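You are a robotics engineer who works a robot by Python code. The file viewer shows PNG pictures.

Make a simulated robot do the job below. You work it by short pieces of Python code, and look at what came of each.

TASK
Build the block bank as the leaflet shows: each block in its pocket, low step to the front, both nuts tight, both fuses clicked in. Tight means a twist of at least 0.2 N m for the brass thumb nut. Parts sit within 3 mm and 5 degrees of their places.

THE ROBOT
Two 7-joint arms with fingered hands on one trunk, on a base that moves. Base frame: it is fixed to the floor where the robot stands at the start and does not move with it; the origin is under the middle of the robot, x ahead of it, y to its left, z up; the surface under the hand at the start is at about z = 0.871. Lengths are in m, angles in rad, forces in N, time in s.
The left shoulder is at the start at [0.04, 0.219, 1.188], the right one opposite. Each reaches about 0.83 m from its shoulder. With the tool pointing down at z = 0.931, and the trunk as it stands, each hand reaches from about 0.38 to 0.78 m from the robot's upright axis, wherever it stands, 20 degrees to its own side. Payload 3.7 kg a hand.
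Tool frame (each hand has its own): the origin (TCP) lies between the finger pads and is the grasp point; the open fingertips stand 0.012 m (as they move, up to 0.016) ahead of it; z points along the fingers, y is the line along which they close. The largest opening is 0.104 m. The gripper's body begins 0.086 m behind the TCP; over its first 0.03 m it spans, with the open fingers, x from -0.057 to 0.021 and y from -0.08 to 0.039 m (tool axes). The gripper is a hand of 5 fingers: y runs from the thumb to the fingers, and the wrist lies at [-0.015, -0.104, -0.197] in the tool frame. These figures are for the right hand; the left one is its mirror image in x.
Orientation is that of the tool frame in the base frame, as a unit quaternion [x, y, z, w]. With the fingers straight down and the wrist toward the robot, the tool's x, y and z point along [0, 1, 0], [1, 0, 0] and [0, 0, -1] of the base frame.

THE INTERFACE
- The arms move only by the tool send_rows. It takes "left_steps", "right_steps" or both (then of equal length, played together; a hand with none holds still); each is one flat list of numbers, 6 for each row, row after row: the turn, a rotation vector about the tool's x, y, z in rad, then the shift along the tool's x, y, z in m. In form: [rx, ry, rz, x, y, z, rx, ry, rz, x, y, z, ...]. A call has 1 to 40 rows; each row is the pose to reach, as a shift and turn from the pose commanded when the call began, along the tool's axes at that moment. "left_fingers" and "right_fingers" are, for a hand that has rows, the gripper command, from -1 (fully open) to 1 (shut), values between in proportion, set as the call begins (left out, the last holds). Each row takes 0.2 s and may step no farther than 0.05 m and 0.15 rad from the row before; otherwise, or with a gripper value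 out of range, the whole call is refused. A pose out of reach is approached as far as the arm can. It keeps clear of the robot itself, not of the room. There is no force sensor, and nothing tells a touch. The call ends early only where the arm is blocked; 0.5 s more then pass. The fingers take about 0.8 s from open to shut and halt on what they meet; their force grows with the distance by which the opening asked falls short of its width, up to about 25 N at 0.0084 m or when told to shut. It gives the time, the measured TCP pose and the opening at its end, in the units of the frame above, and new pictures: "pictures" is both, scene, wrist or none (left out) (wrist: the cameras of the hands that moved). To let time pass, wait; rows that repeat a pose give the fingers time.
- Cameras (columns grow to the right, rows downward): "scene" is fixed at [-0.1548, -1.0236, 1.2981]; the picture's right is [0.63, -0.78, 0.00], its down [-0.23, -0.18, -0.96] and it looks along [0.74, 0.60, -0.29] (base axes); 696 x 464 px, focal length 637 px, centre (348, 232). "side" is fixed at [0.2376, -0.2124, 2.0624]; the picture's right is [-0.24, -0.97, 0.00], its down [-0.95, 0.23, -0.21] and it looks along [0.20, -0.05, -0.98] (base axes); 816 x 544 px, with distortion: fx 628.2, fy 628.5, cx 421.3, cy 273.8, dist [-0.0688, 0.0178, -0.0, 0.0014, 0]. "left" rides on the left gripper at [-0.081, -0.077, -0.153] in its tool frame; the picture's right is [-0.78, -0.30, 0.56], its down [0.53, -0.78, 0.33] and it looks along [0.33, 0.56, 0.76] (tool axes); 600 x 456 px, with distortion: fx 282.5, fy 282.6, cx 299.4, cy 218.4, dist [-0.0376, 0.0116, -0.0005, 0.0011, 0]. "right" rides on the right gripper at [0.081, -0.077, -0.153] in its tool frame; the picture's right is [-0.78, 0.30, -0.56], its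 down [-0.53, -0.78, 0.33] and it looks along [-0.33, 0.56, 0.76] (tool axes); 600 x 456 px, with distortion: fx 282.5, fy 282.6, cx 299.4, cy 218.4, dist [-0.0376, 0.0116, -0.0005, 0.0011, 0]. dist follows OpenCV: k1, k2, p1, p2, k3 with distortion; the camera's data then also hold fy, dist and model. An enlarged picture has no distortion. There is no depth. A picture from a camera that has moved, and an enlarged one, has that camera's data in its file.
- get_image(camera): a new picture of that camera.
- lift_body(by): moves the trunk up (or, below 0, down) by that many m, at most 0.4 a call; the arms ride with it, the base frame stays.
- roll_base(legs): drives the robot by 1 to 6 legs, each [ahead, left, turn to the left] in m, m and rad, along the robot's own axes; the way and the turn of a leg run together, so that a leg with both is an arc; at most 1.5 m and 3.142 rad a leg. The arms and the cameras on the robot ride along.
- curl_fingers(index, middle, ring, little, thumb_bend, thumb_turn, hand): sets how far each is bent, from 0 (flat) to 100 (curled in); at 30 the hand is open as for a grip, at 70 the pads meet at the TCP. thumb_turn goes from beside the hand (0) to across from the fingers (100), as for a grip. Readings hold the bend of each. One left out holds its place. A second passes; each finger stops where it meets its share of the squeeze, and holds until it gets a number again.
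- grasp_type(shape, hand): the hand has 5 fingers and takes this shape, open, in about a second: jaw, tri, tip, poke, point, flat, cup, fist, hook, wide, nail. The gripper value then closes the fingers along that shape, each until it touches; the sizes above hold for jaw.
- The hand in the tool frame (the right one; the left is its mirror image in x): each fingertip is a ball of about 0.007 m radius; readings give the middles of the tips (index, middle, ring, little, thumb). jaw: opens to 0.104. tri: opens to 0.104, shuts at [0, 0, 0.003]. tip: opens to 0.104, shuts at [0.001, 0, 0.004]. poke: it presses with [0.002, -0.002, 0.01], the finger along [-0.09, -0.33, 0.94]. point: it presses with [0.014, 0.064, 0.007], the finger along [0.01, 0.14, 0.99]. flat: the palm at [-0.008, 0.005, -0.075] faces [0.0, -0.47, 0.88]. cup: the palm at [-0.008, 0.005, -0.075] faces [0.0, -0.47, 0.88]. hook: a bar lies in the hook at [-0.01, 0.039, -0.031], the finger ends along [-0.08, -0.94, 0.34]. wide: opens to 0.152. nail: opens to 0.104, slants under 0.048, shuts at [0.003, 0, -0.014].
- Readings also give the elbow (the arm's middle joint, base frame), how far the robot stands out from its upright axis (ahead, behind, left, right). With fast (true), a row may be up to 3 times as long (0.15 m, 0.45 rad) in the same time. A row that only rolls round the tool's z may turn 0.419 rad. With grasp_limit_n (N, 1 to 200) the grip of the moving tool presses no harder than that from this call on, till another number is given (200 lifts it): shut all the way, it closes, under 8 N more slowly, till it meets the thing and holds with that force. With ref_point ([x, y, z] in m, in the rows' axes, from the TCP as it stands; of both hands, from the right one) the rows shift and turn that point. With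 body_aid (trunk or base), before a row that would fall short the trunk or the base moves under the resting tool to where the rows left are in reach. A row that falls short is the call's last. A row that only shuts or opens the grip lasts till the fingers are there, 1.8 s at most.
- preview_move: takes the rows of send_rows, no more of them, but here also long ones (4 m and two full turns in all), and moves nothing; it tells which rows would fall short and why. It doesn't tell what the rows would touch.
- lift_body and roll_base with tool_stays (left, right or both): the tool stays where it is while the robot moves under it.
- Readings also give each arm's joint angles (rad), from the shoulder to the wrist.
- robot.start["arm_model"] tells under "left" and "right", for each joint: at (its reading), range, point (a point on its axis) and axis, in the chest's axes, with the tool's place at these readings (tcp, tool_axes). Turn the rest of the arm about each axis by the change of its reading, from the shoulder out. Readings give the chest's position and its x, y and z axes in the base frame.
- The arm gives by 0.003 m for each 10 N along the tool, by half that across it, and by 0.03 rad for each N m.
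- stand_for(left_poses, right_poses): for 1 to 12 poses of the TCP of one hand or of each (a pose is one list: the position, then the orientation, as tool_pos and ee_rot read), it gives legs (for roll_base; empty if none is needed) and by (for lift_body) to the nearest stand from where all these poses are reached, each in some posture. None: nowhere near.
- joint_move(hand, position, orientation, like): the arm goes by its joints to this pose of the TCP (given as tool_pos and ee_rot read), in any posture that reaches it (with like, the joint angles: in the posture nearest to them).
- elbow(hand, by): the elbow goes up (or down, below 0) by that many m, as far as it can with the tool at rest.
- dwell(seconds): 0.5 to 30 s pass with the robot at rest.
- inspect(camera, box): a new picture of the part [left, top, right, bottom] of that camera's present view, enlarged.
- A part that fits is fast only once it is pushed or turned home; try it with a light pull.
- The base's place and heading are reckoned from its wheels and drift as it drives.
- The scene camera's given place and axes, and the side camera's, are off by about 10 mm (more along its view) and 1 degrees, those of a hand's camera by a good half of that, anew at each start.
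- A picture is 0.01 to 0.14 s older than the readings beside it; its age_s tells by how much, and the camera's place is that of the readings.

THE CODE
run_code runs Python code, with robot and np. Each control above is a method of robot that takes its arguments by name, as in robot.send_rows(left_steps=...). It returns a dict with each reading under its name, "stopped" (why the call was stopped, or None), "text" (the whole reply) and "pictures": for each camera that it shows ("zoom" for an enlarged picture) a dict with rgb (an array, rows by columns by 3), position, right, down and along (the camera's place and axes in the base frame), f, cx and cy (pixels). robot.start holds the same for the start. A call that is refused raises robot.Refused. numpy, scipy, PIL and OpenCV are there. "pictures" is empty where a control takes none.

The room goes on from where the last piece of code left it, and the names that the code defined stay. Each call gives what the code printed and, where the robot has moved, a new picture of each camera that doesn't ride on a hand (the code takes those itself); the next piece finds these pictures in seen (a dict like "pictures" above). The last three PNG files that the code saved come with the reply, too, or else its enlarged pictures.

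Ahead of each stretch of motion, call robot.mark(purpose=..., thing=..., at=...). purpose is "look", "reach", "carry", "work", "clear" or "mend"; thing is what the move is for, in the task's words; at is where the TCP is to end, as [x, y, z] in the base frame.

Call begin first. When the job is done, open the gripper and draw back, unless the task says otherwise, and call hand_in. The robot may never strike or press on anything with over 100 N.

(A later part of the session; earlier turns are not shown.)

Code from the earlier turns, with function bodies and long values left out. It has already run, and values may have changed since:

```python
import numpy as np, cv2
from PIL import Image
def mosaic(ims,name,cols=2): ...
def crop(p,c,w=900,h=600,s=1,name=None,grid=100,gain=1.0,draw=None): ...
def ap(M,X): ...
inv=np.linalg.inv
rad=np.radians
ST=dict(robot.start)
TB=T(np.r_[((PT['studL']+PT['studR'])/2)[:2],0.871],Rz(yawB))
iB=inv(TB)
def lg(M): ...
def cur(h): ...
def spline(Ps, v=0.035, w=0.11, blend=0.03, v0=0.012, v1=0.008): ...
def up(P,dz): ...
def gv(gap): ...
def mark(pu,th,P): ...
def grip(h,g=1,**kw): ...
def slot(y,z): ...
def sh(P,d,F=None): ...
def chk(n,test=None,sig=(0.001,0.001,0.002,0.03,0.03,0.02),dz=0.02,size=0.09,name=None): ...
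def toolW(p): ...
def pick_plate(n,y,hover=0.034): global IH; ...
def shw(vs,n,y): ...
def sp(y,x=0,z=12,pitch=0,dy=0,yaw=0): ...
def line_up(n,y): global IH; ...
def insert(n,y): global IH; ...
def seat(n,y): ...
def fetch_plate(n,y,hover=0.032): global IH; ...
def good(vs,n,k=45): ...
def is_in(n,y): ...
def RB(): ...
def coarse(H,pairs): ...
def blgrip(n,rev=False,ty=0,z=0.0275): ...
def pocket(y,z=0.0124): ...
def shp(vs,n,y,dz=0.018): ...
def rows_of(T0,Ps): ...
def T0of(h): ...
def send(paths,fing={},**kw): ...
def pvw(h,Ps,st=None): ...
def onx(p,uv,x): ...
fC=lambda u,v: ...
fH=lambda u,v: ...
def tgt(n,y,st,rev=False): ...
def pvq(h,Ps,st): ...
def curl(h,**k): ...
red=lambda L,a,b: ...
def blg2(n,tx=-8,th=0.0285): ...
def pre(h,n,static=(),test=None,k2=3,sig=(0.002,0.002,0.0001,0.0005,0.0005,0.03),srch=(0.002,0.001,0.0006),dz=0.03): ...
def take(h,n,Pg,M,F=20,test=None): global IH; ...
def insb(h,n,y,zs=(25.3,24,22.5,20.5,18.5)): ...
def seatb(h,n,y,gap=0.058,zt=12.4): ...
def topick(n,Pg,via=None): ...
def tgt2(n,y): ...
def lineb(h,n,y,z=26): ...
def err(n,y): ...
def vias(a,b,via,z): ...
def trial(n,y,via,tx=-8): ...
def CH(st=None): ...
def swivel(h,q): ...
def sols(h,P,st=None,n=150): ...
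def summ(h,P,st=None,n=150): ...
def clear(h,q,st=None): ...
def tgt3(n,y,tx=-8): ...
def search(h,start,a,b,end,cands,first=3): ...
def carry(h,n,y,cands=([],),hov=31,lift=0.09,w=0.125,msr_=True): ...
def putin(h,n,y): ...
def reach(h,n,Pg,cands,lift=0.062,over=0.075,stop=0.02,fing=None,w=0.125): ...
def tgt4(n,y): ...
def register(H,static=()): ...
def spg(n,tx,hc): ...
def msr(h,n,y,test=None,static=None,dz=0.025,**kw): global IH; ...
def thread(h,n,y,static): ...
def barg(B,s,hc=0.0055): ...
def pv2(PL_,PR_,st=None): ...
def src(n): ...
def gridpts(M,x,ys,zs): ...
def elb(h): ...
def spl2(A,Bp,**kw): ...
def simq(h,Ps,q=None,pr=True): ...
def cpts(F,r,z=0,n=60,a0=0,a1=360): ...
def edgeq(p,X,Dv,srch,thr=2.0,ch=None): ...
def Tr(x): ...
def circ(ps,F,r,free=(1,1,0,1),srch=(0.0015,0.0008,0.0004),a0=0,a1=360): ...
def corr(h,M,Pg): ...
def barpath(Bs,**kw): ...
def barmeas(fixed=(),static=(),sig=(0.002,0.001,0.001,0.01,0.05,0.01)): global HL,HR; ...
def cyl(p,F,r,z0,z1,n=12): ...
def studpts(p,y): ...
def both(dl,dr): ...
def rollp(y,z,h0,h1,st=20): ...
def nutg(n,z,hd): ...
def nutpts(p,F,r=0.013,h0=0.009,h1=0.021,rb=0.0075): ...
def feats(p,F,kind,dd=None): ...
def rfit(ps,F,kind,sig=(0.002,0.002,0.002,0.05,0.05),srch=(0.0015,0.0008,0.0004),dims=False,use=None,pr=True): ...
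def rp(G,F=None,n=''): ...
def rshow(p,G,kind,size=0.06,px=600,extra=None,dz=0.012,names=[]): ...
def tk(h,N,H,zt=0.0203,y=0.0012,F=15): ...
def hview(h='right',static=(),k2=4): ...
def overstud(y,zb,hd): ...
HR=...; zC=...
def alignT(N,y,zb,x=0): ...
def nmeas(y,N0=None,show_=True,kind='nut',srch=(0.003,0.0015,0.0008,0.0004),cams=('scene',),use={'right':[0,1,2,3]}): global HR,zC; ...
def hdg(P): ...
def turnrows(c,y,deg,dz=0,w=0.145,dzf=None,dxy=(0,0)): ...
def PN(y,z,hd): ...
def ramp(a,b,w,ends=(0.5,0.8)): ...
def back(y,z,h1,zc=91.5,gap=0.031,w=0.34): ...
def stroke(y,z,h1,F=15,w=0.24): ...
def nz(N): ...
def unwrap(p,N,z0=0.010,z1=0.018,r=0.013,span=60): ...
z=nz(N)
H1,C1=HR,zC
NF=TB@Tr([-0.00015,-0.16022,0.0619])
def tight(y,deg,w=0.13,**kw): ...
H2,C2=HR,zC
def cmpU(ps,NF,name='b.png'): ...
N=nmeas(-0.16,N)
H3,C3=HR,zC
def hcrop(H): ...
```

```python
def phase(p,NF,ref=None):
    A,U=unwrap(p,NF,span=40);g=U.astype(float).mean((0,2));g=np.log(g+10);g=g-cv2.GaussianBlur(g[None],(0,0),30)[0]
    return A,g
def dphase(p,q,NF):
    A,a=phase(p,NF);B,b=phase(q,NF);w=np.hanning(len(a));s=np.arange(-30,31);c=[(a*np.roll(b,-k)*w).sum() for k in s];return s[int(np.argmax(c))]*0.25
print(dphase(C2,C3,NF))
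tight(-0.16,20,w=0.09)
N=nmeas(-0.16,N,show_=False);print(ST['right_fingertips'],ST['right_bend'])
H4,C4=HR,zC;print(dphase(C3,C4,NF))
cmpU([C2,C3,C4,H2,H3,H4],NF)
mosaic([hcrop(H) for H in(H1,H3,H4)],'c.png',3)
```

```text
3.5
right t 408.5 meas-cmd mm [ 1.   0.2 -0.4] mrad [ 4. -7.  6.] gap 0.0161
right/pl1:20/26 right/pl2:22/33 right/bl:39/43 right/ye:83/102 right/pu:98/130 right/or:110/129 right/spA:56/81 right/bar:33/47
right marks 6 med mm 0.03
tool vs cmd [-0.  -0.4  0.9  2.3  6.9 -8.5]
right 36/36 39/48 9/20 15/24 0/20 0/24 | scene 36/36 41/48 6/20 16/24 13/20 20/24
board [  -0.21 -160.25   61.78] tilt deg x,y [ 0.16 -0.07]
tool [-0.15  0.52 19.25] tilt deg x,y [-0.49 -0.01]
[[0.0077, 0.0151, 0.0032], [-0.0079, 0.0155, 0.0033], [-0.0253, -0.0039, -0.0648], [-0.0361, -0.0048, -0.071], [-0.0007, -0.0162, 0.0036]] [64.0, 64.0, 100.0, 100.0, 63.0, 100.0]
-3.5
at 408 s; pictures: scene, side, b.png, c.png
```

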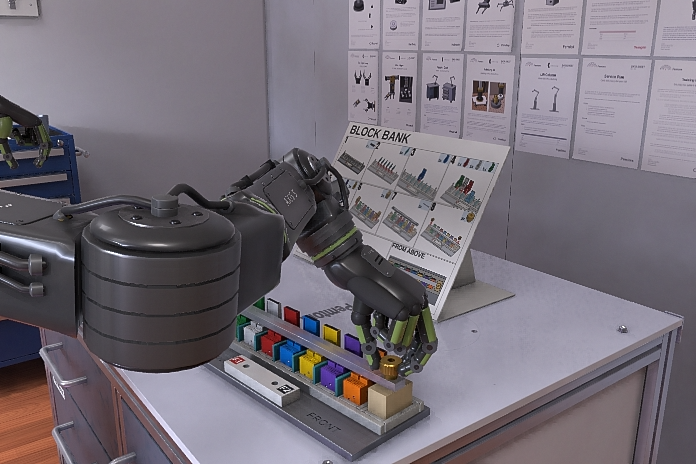

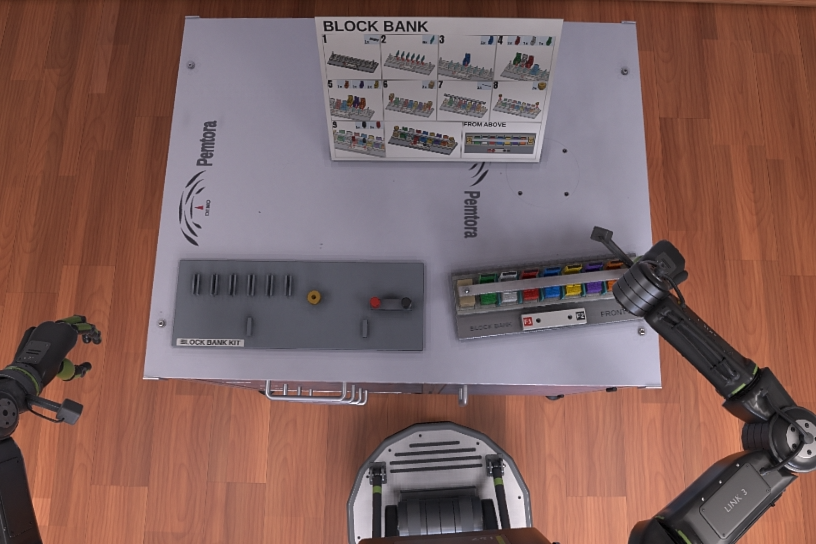

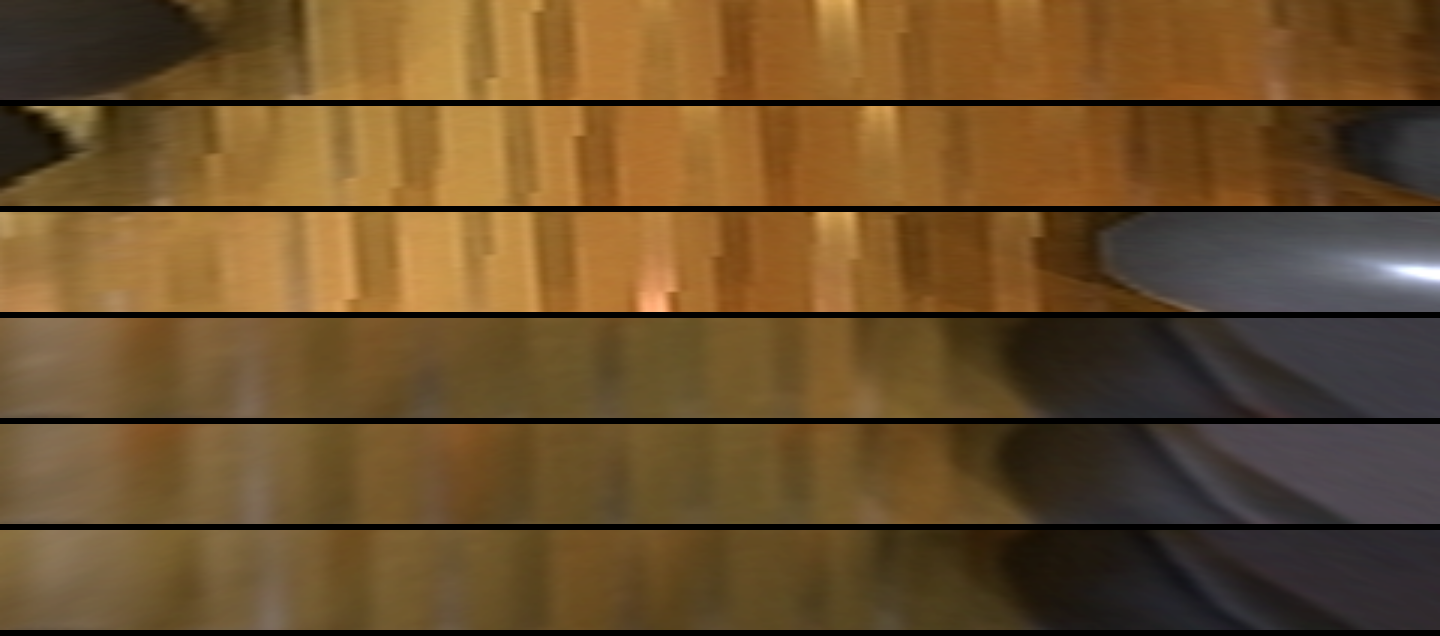

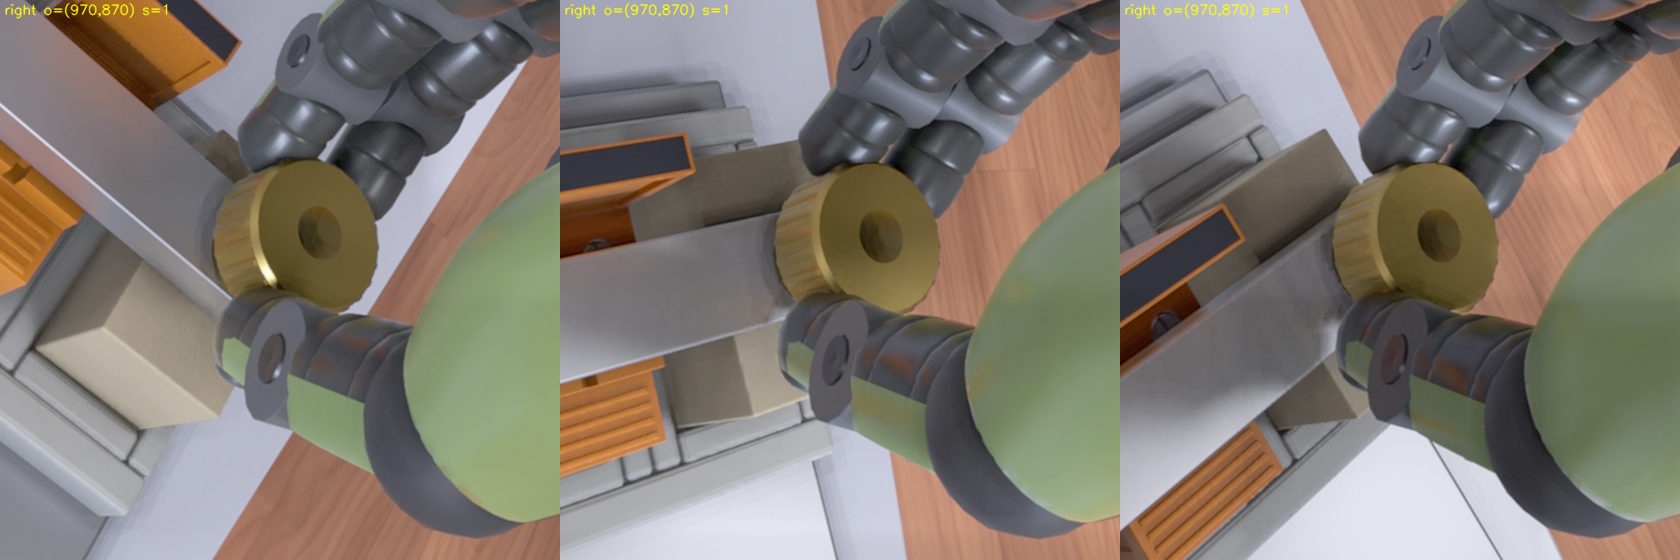

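```python
tight(-0.16,25,w=0.11)
N=nmeas(-0.16,N,show_=False);print(ST['right_fingertips'],ST['right_bend'],hdg(cur('right')))
H5,C5=HR,zC;print(dphase(C4,C5,NF))
cmpU([C3,C4,C5,H3,H4,H5],NF)
mosaic([hcrop(H) for H in(H1,H4,H5)],'c.png',3)
```

```text
right t 409.7 meas-cmd mm [ 2.5 -0.4 -1.1] mrad [ 0.  0. 12.] gap 0.016
right/pl1:24/25 right/pl2:27/36 right/ye:39/52 right/pu:86/99 right/or:104/117 right/spA:50/59 right/bar:18/33
right marks 5 med mm 0.01
tool vs cmd [  0.7  -0.6   1.    0.2   3.2 -13.1]
right 35/36 42/48 7/20 17/24 0/20 0/24 | scene 36/36 40/48 11/20 12/24 11/20 14/24
board [  -0.39 -160.41   61.84] tilt deg x,y [0.02 0.16]
tool [-0.95  0.78 19.08] tilt deg x,y [-0.22  0.17]
[[0.008, 0.0142, 0.0034], [-0.0095, 0.0172, 0.0025], [-0.0253, -0.0039, -0.0648], [-0.0361, -0.0048, -0.071], [-0.0023, -0.0166, 0.0033]] [65.0, 63.0, 100.0, 100.0, 63.0, 100.0] -84.50000000000004
-2.75
at 410 s; pictures: scene, side, b.png, c.png
```

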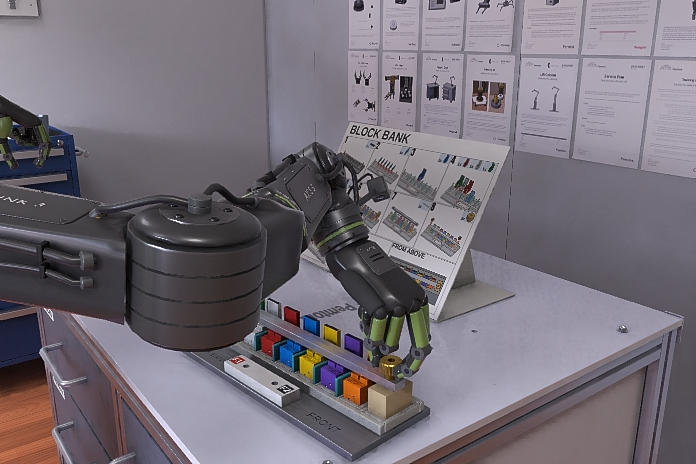

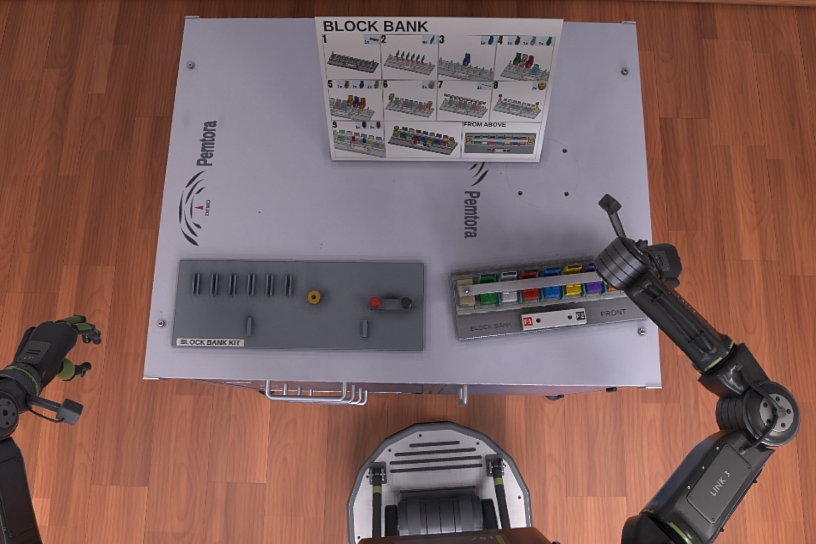

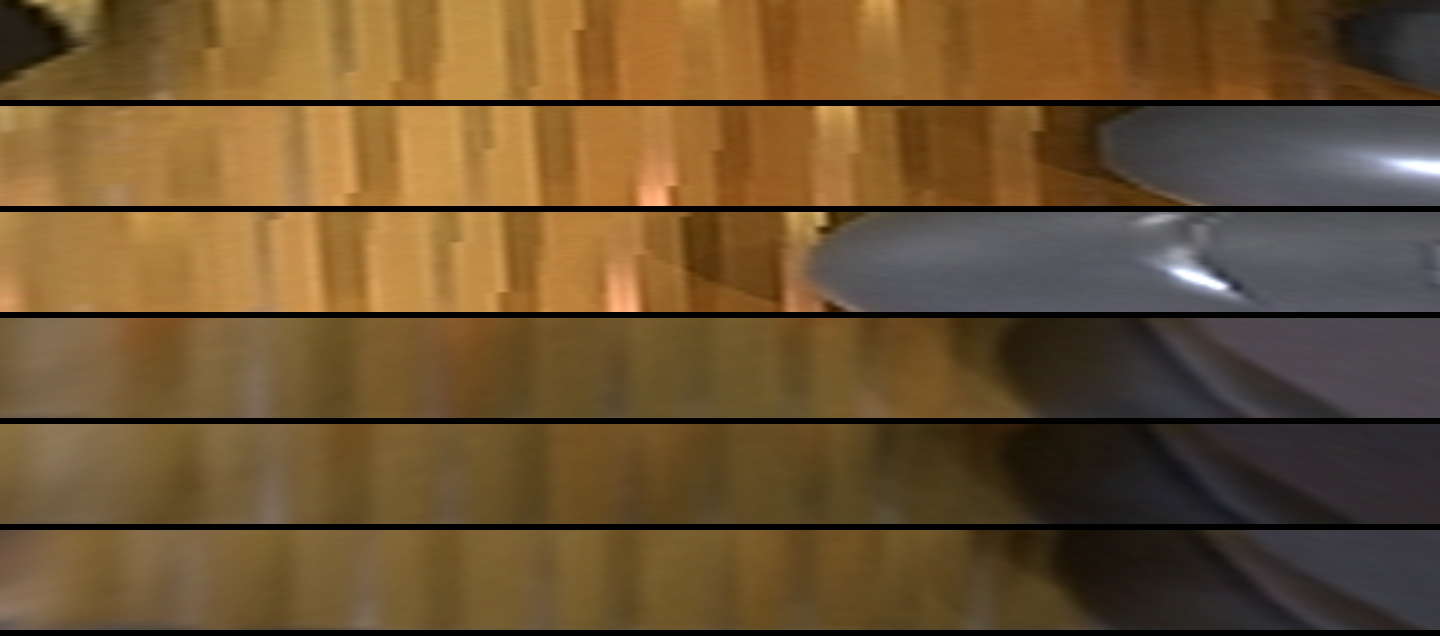

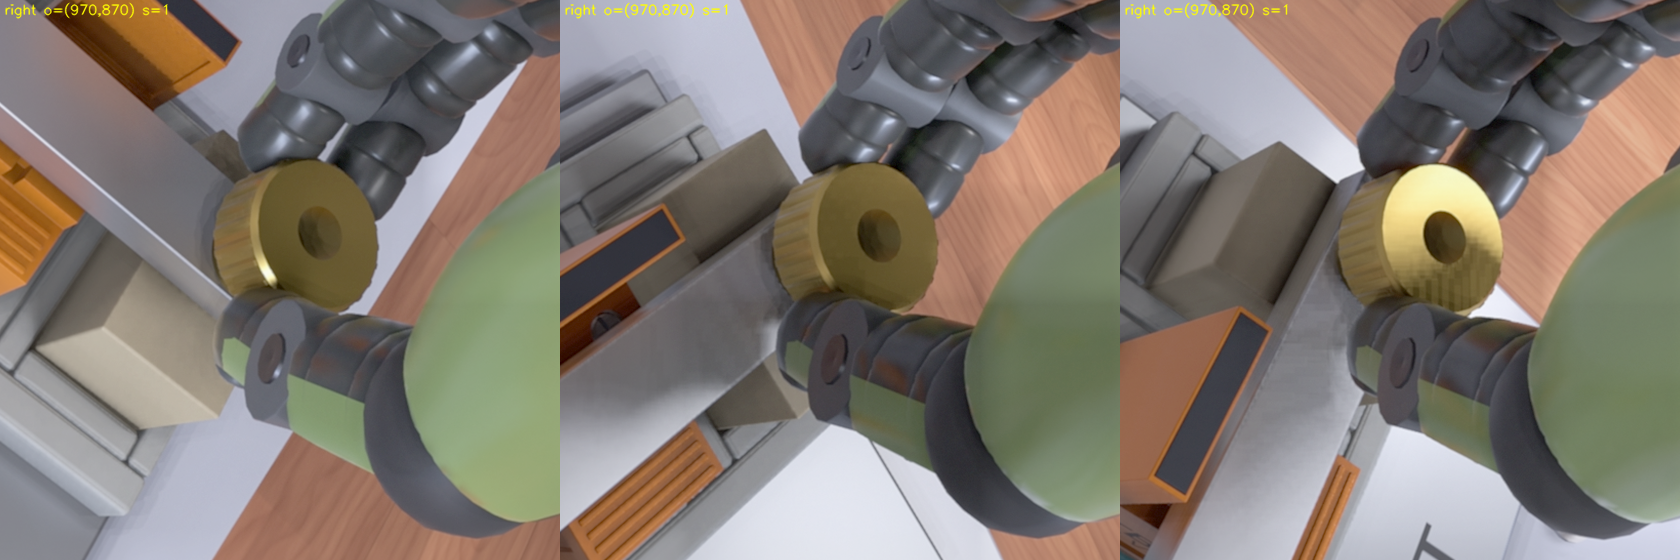

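```python
tight(-0.16,8,w=0.05)
N=nmeas(-0.16,N,show_=False);print(ST['right_fingertips'],ST['right_bend'],hdg(cur('right')))
H6,C6=HR,zC;print(dphase(C5,C6,NF))
cmpU([C4,C5,C6,H4,H5,H6],NF)
mosaic([hcrop(H) for H in(H1,H5,H6)],'c.png',3)
```

```text
right t 410.9 meas-cmd mm [-0.9 -9.1 -0.6] mrad [ -1. -10.  -3.] gap 0.0107
right/pl1:22/37 right/pl2:22/29 right/ye:5/5 right/pu:80/103 right/or:104/119 right/spA:54/59 right/bar:18/28
right marks 5 med mm 0.01
tool vs cmd [-0.3  7.9  1.1  0.6  9.9  1.3]
right 2/36 16/48 1/20 21/24 0/20 0/24 | scene 36/36 29/48 15/20 9/24 10/20 18/24
board [  -0.39 -160.35   61.83] tilt deg x,y [0.13 0.02]
tool [-0.05 -7.78 19.06] tilt deg x,y [-0.7   0.06]
[[0.0069, 0.0092, 0.0011], [-0.0101, 0.0081, 0.0], [-0.0253, -0.0039, -0.0648], [-0.0361, -0.0048, -0.071], [0.0138, 0.0067, -0.0055]] [70.0, 71.0, 100.0, 100.0, 74.0, 96.0] -92.50000000000004
-3.75
at 411 s; pictures: scene, side, b.png, c.png
```

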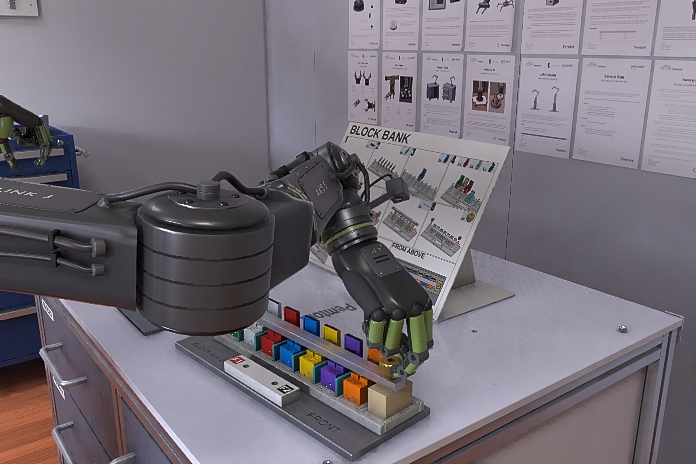

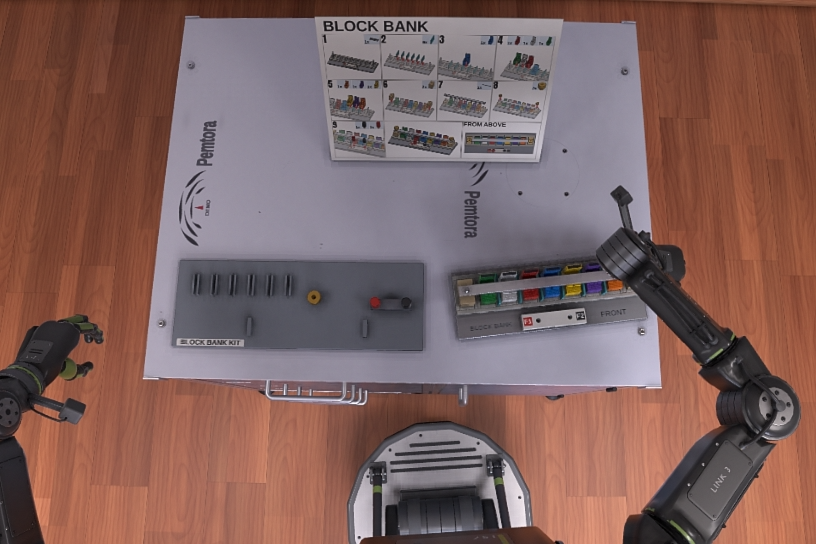

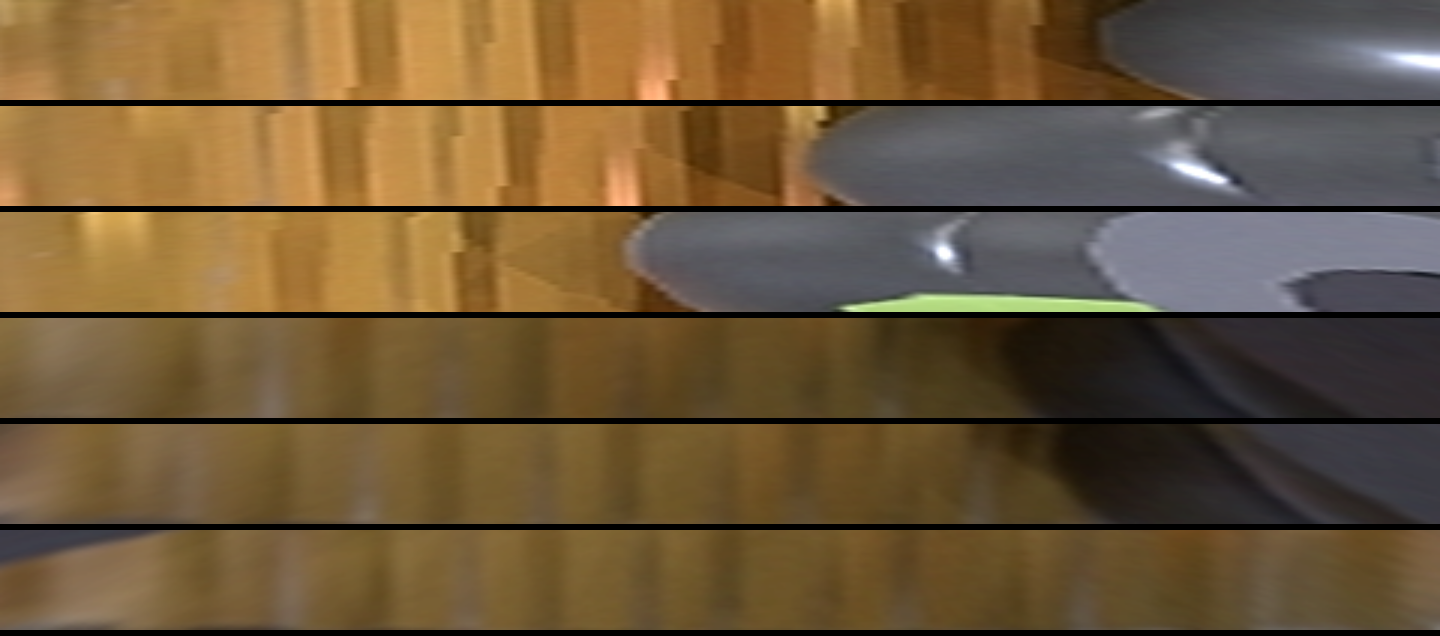

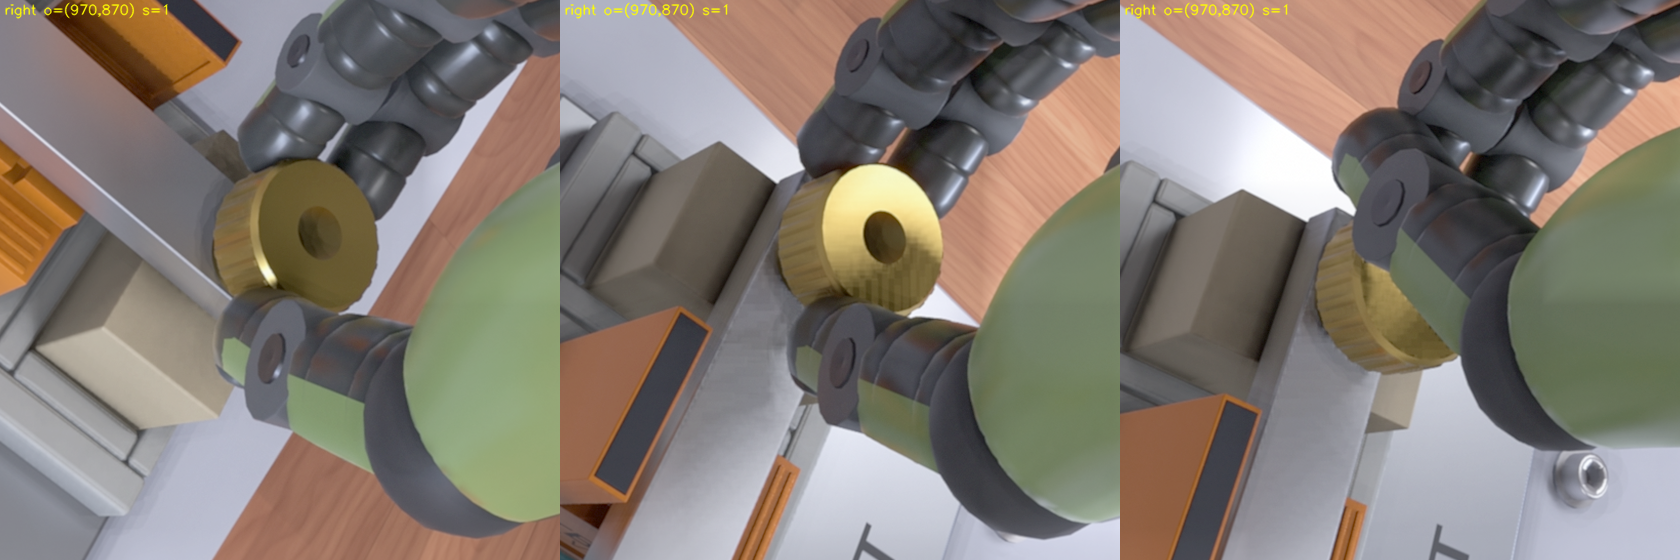

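```python
c=cur('right');A=c@Tr([0,0.011,0])
mark('mend','brass thumb nut',up(A,0.02))
send({'right':[c@Tr([0,0.006,0]),A,up(A,0.005),up(A,0.013),up(A,0.021)]},grasp_limit_n=8)
print(ST['right_fingertips'],ST['robot x, y, heading'])
N=nmeas(-0.16,NF.copy(),use={'right':[3]});C7=zC;print(dphase(C6,C7,NF))
cmpU([C5,C6,C7],NF)
```

```text
right t 412.5 meas-cmd mm [ 0.6 -0.7 -0.9] mrad [4. 2. 3.] gap 0.0
[[0.0095, 0.005, 0.0043], [-0.0092, 0.0038, 0.0033], [-0.0251, -0.0069, -0.0565], [-0.0359, -0.0092, -0.062], [0.0005, -0.0048, 0.0032]] [-0.0634, -0.1884, -0.175]
right/pl1:11/21 right/pl2:17/18 right/ye:9/9 right/pu:103/122 right/or:103/123 right/spA:56/68 right/bar:16/30
right marks 5 med mm 0.02
tool vs cmd [-1.1  1.   0.3  3.6  1.5 -4.4]
right 0/36 0/48 0/20 21/24 0/20 0/24 | scene 21/36 32/48 20/20 19/24 14/20 18/24
board [  -0.42 -160.4    61.99] tilt deg x,y [0.26 0.15]
tool [  0.91 -11.59  40.7 ] tilt deg x,y [-0.34  0.36]
0.25
at 413 s; pictures: scene, side, a.png, b.png
```

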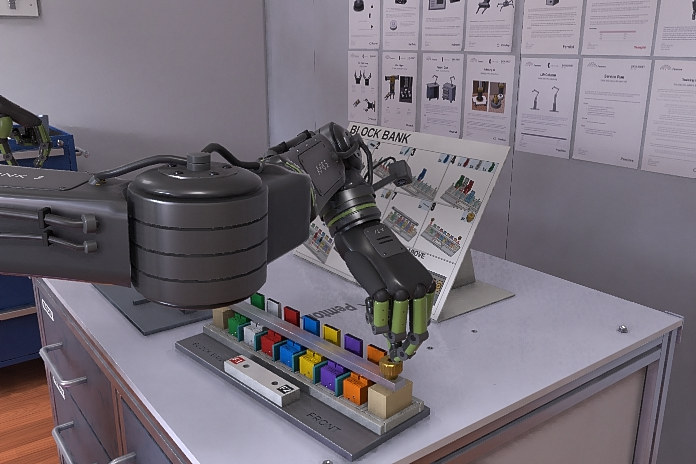

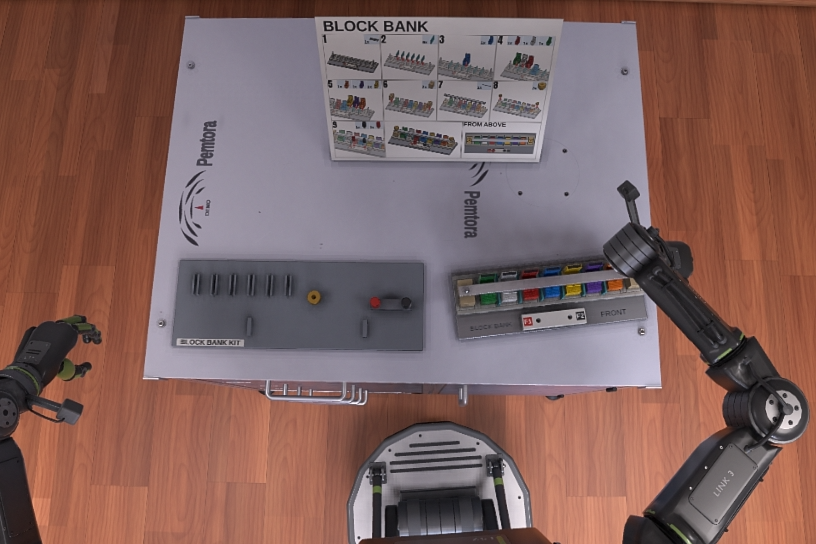

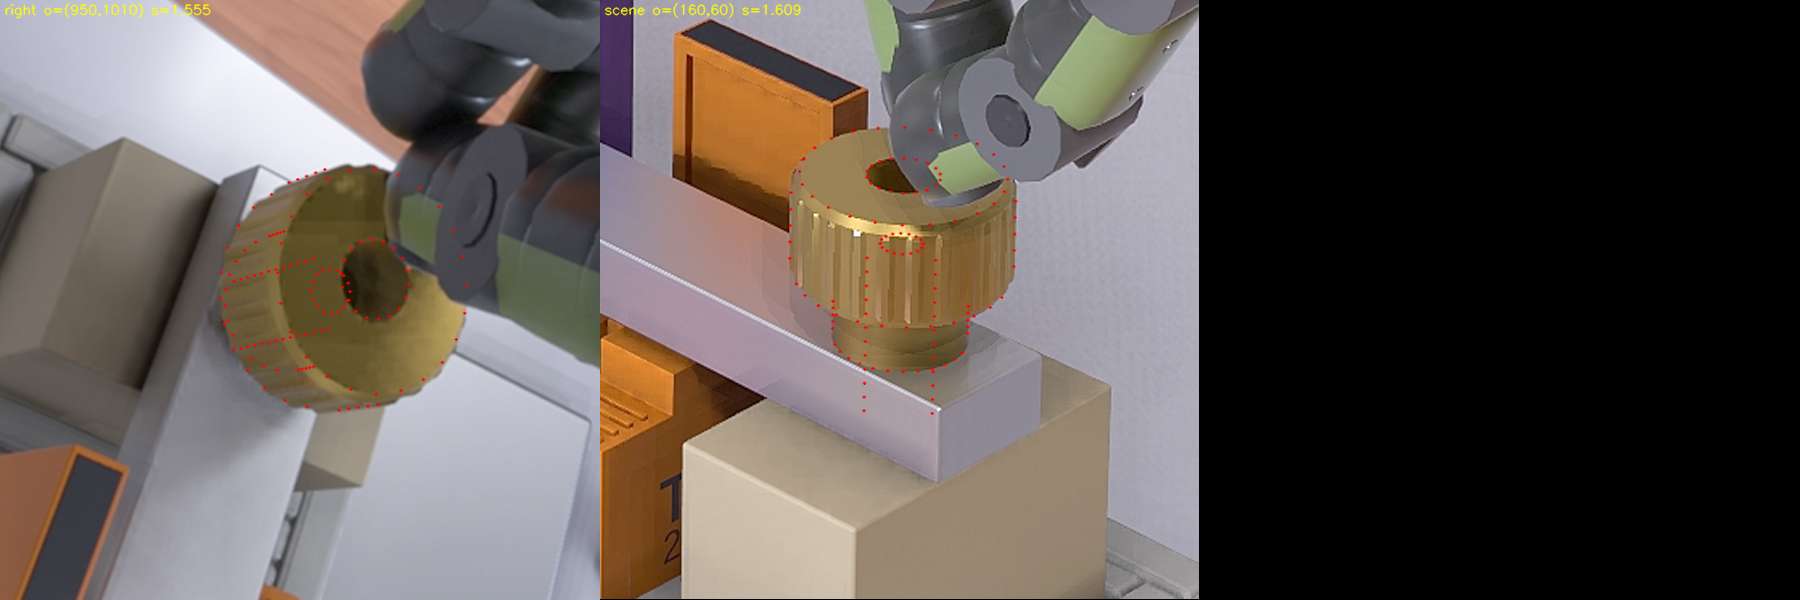

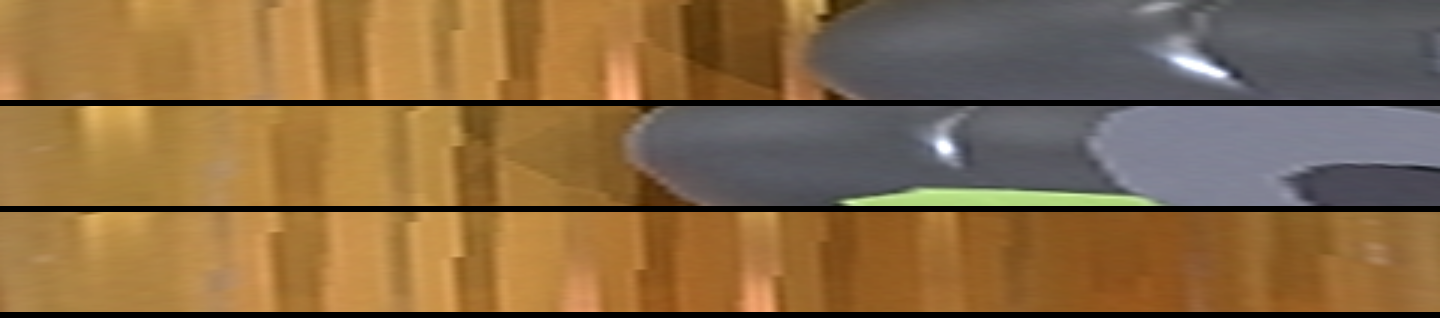

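```python
c=cur('right');Pg=PN(-0.16,61.9+17.6,-25)
Ps=[c]+spline([c,PN(-0.16,103,-40),PN(-0.16,93,-25),Pg],w=0.13,blend=0.01)
mark('mend','brass thumb nut',Pg);send({'right':Ps},{'right':gv(0.032)})
grip('right',1,grasp_limit_n=20)
N=nmeas(-0.16,NF.copy());Ha,Ca=HR,zC;print(ST['right_fingertips'],dphase(C7,Ca,NF))
tight(-0.16,7,w=0.065)
N=nmeas(-0.16,NF.copy(),show_=False);Hb,Cb=HR,zC;print(ST['right_fingertips'],dphase(Ca,Cb,NF))
mosaic([hcrop(H) for H in(Ha,Hb)],'c.png',3)
```

```text
right t 417.2 meas-cmd mm [-0.2 -1.5 -2.2] mrad [-1.  2. -2.] gap 0.0312
right t 418.3 meas-cmd mm [ 0.  -1.6 -2.6] mrad [-1.  2. -2.] gap 0.0191
right/pl1:29/32 right/pl2:37/45 right/pl3:25/44 right/bl:63/66 right/ye:125/148 right/pu:146/162 right/or:126/164 right/spA:52/67 right/bar:38/45
right marks 10 med mm 0.03
tool vs cmd [-2.1  0.5  0.7  0.9 -2.4  1.5]
right 24/36 42/48 17/20 17/24 0/20 0/24 | scene 36/36 45/48 3/20 19/24 8/20 20/24
board [  -0.18 -160.29   61.75] tilt deg x,y [-0.03  0.04]
tool [ 2.07 -0.39 17.03] tilt deg x,y [0.12 0.1 ]
[[0.0093, 0.0157, 0.0043], [-0.0087, 0.015, 0.0033], [-0.0247, -0.0068, -0.0576], [-0.0365, -0.008, -0.064], [0.0004, -0.0174, 0.0028]] 0.0
right t 419.2 meas-cmd mm [-0.4 -1.5 -2.3] mrad [ 3. -1.  6.] gap 0.0183
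right/pl1:29/29 right/pl2:32/42 right/pl3:34/37 right/bl:44/48 right/ye:101/128 right/pu:139/154 right/or:103/148 right/spA:53/57 right/bar:36/43
right marks 9 med mm 0.06
tool vs cmd [-2.3  0.2  0.7  1.3  2.4 -6.2]
right 29/36 42/48 7/20 17/24 0/20 0/24 | scene 36/36 46/48 3/20 17/24 8/20 20/24
board [  -0.18 -160.27   61.73] tilt deg x,y [ 0.08 -0.02]
tool [ 2.19 -0.13 17.07] tilt deg x,y [-0.17 -0.01]
[[0.0106, 0.0159, 0.0042], [-0.0076, 0.0149, 0.0029], [-0.0247, -0.0062, -0.0636], [-0.0363, -0.0074, -0.0695], [-0.002, -0.0165, 0.0023]] 0.0
at 419 s; pictures: scene, side, a.png, c.png
```

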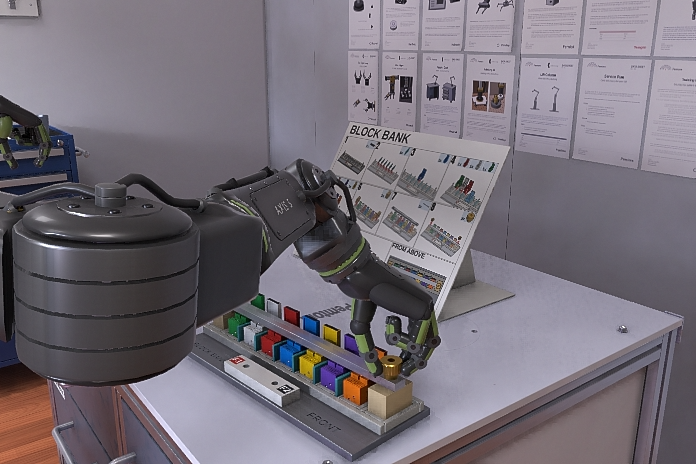

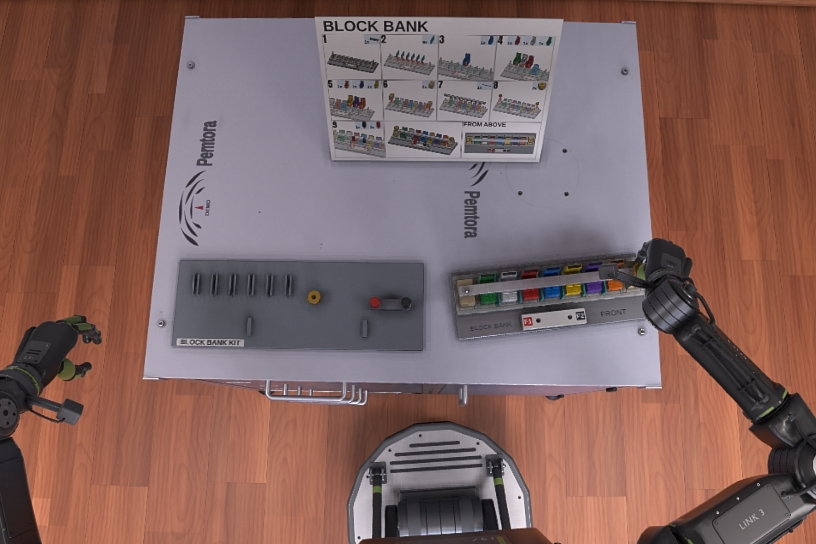

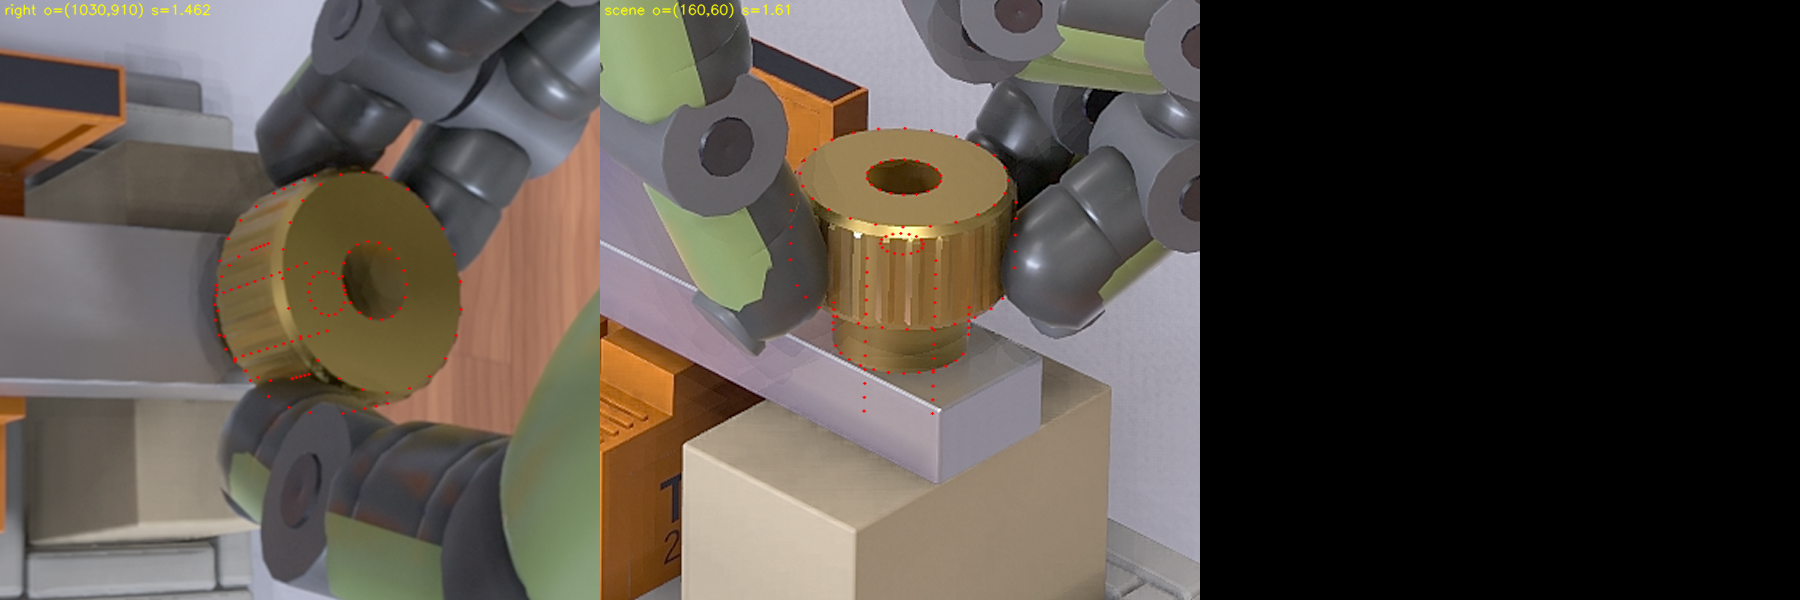

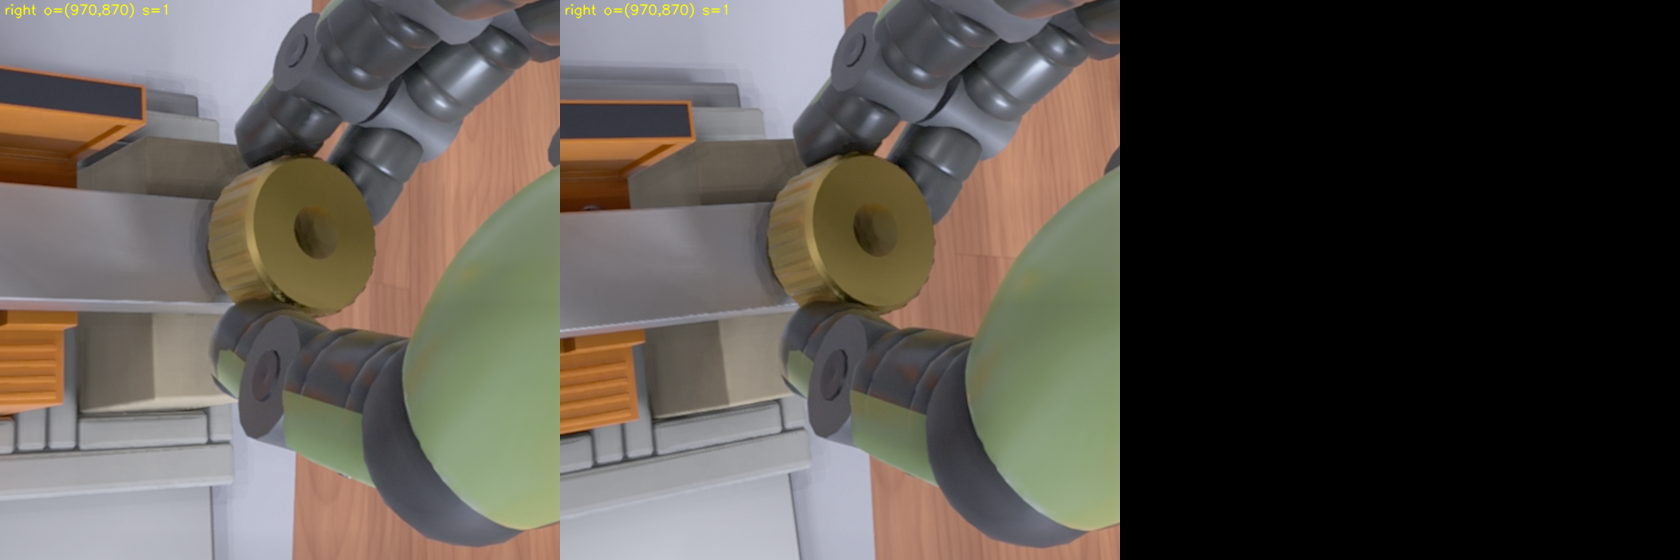

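```python
tight(-0.16,5,w=0.05)
N=nmeas(-0.16,NF.copy(),show_=False);Hc,Cc=HR,zC;print(ST['right_fingertips'],dphase(Ca,Cc,NF))
mosaic([hcrop(H) for H in(Ha,Hb,Hc)],'c.png',3)
```

```text
right t 420.1 meas-cmd mm [-0.3 -1.6 -2.2] mrad [ 3. -1.  3.] gap 0.0153
right/pl1:31/31 right/pl2:34/42 right/pl3:23/29 right/bl:34/35 right/ye:95/122 right/pu:135/152 right/or:108/151 right/spA:34/47 right/bar:24/27
right marks 9 med mm 0.05
tool vs cmd [-2.5  0.5  0.5  0.9  1.8 -3.3]
right 35/36 43/48 3/20 16/24 0/20 0/24 | scene 36/36 48/48 4/20 15/24 12/20 20/24
board [  -0.2  -160.23   61.73] tilt deg x,y [ 0.17 -0.16]
tool [ 2.4  -0.47 17.25] tilt deg x,y [-0.08 -0.18]
[[0.0094, 0.0151, 0.0035], [-0.0091, 0.0147, 0.0031], [-0.0251, -0.0047, -0.0657], [-0.0372, -0.005, -0.0698], [-0.0024, -0.0179, 0.0026]] 0.0
at 420 s; pictures: scene, side, c.png
```

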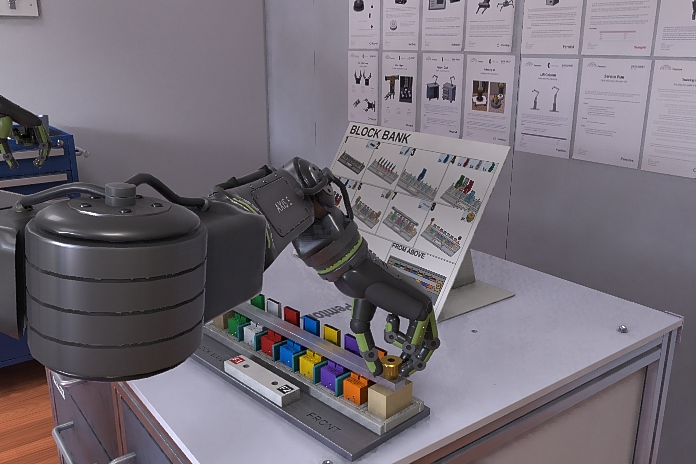

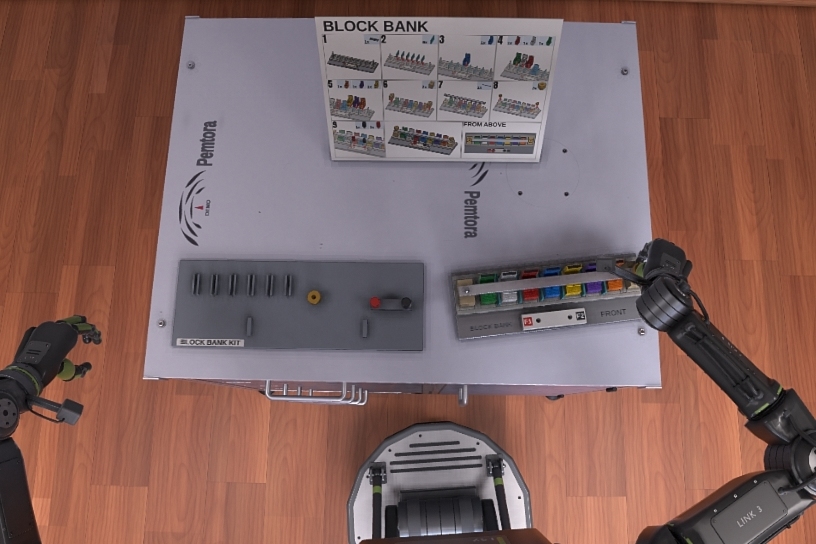

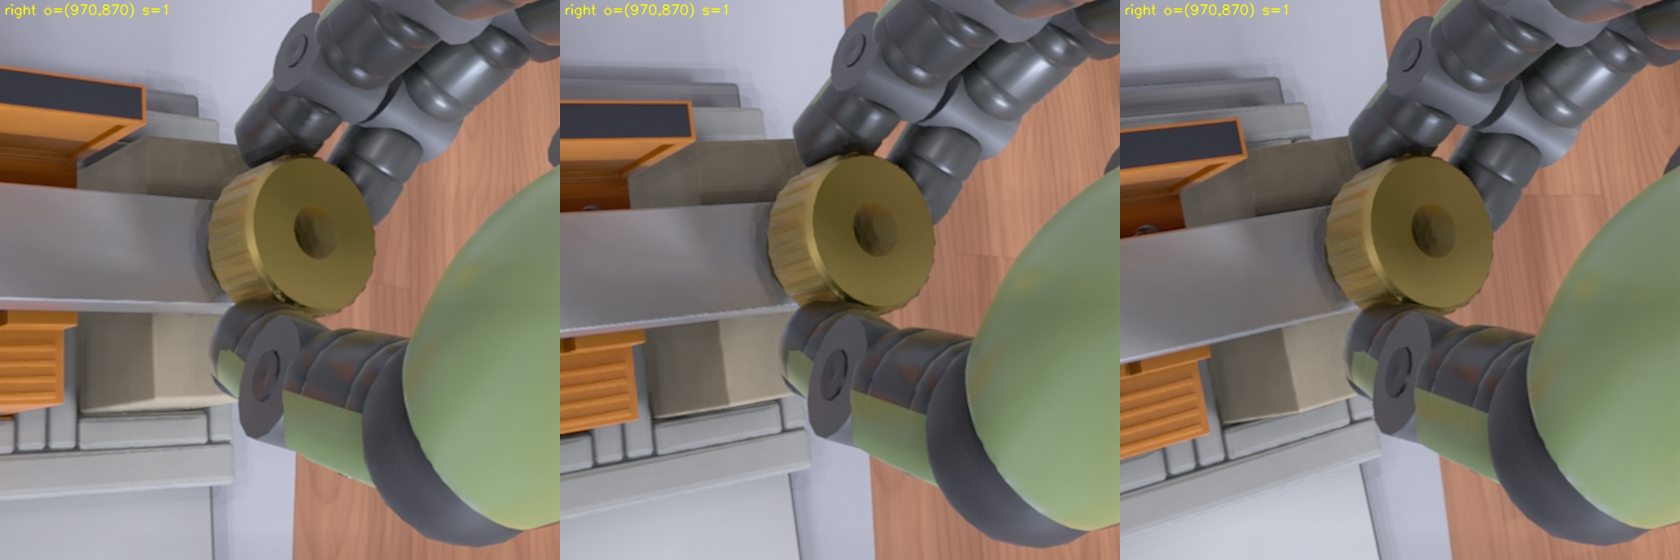

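```python
mark('clear','brass thumb nut',up(cur('right'),0.04))
grip('right',gv(0.034))
N=nmeas(-0.16,NF.copy(),show_=False);Hd,Cd=HR,zC;print(ST['right_fingertips'],dphase(Ca,Cd,NF))
print('recoil (tool frame) mm,mrad',np.round(lg(inv(toolW(Hc))@toolW(Hd))*1000,2))
mosaic([hcrop(H) for H in(Ha,Hc,Hd)],'c.png',3)
```

```text
right t 421.4 meas-cmd mm [-0.3 -1.1 -1.7] mrad [ 3. -1.  3.] gap 0.0347
right/pl1:31/31 right/pl2:32/38 right/pl3:26/29 right/bl:41/41 right/ye:106/122 right/pu:134/151 right/or:107/149 right/spA:38/49 right/bar:24/26
right marks 9 med mm 0.05
tool vs cmd [-2.   0.1  0.1  1.3  1.  -2.3]
right 27/36 40/48 18/20 20/24 0/20 0/24 | scene 36/36 43/48 18/20 20/24 13/20 20/24
board [  -0.25 -160.27   61.91] tilt deg x,y [ 0.23 -0.01]
tool [ 1.87 -0.05 17.49] tilt deg x,y [-0.19 -0.11]
[[0.0092, 0.0243, 0.0039], [-0.0078, 0.0245, 0.0036], [-0.025, -0.0065, -0.0582], [-0.0369, -0.0078, -0.0636], [0.0006, -0.0256, 0.0029]] 0.0
recoil (tool frame) mm,mrad [ 0.48 -0.43 -0.42  0.4  -0.85  1.03]
at 421 s; pictures: scene, side, c.png
```

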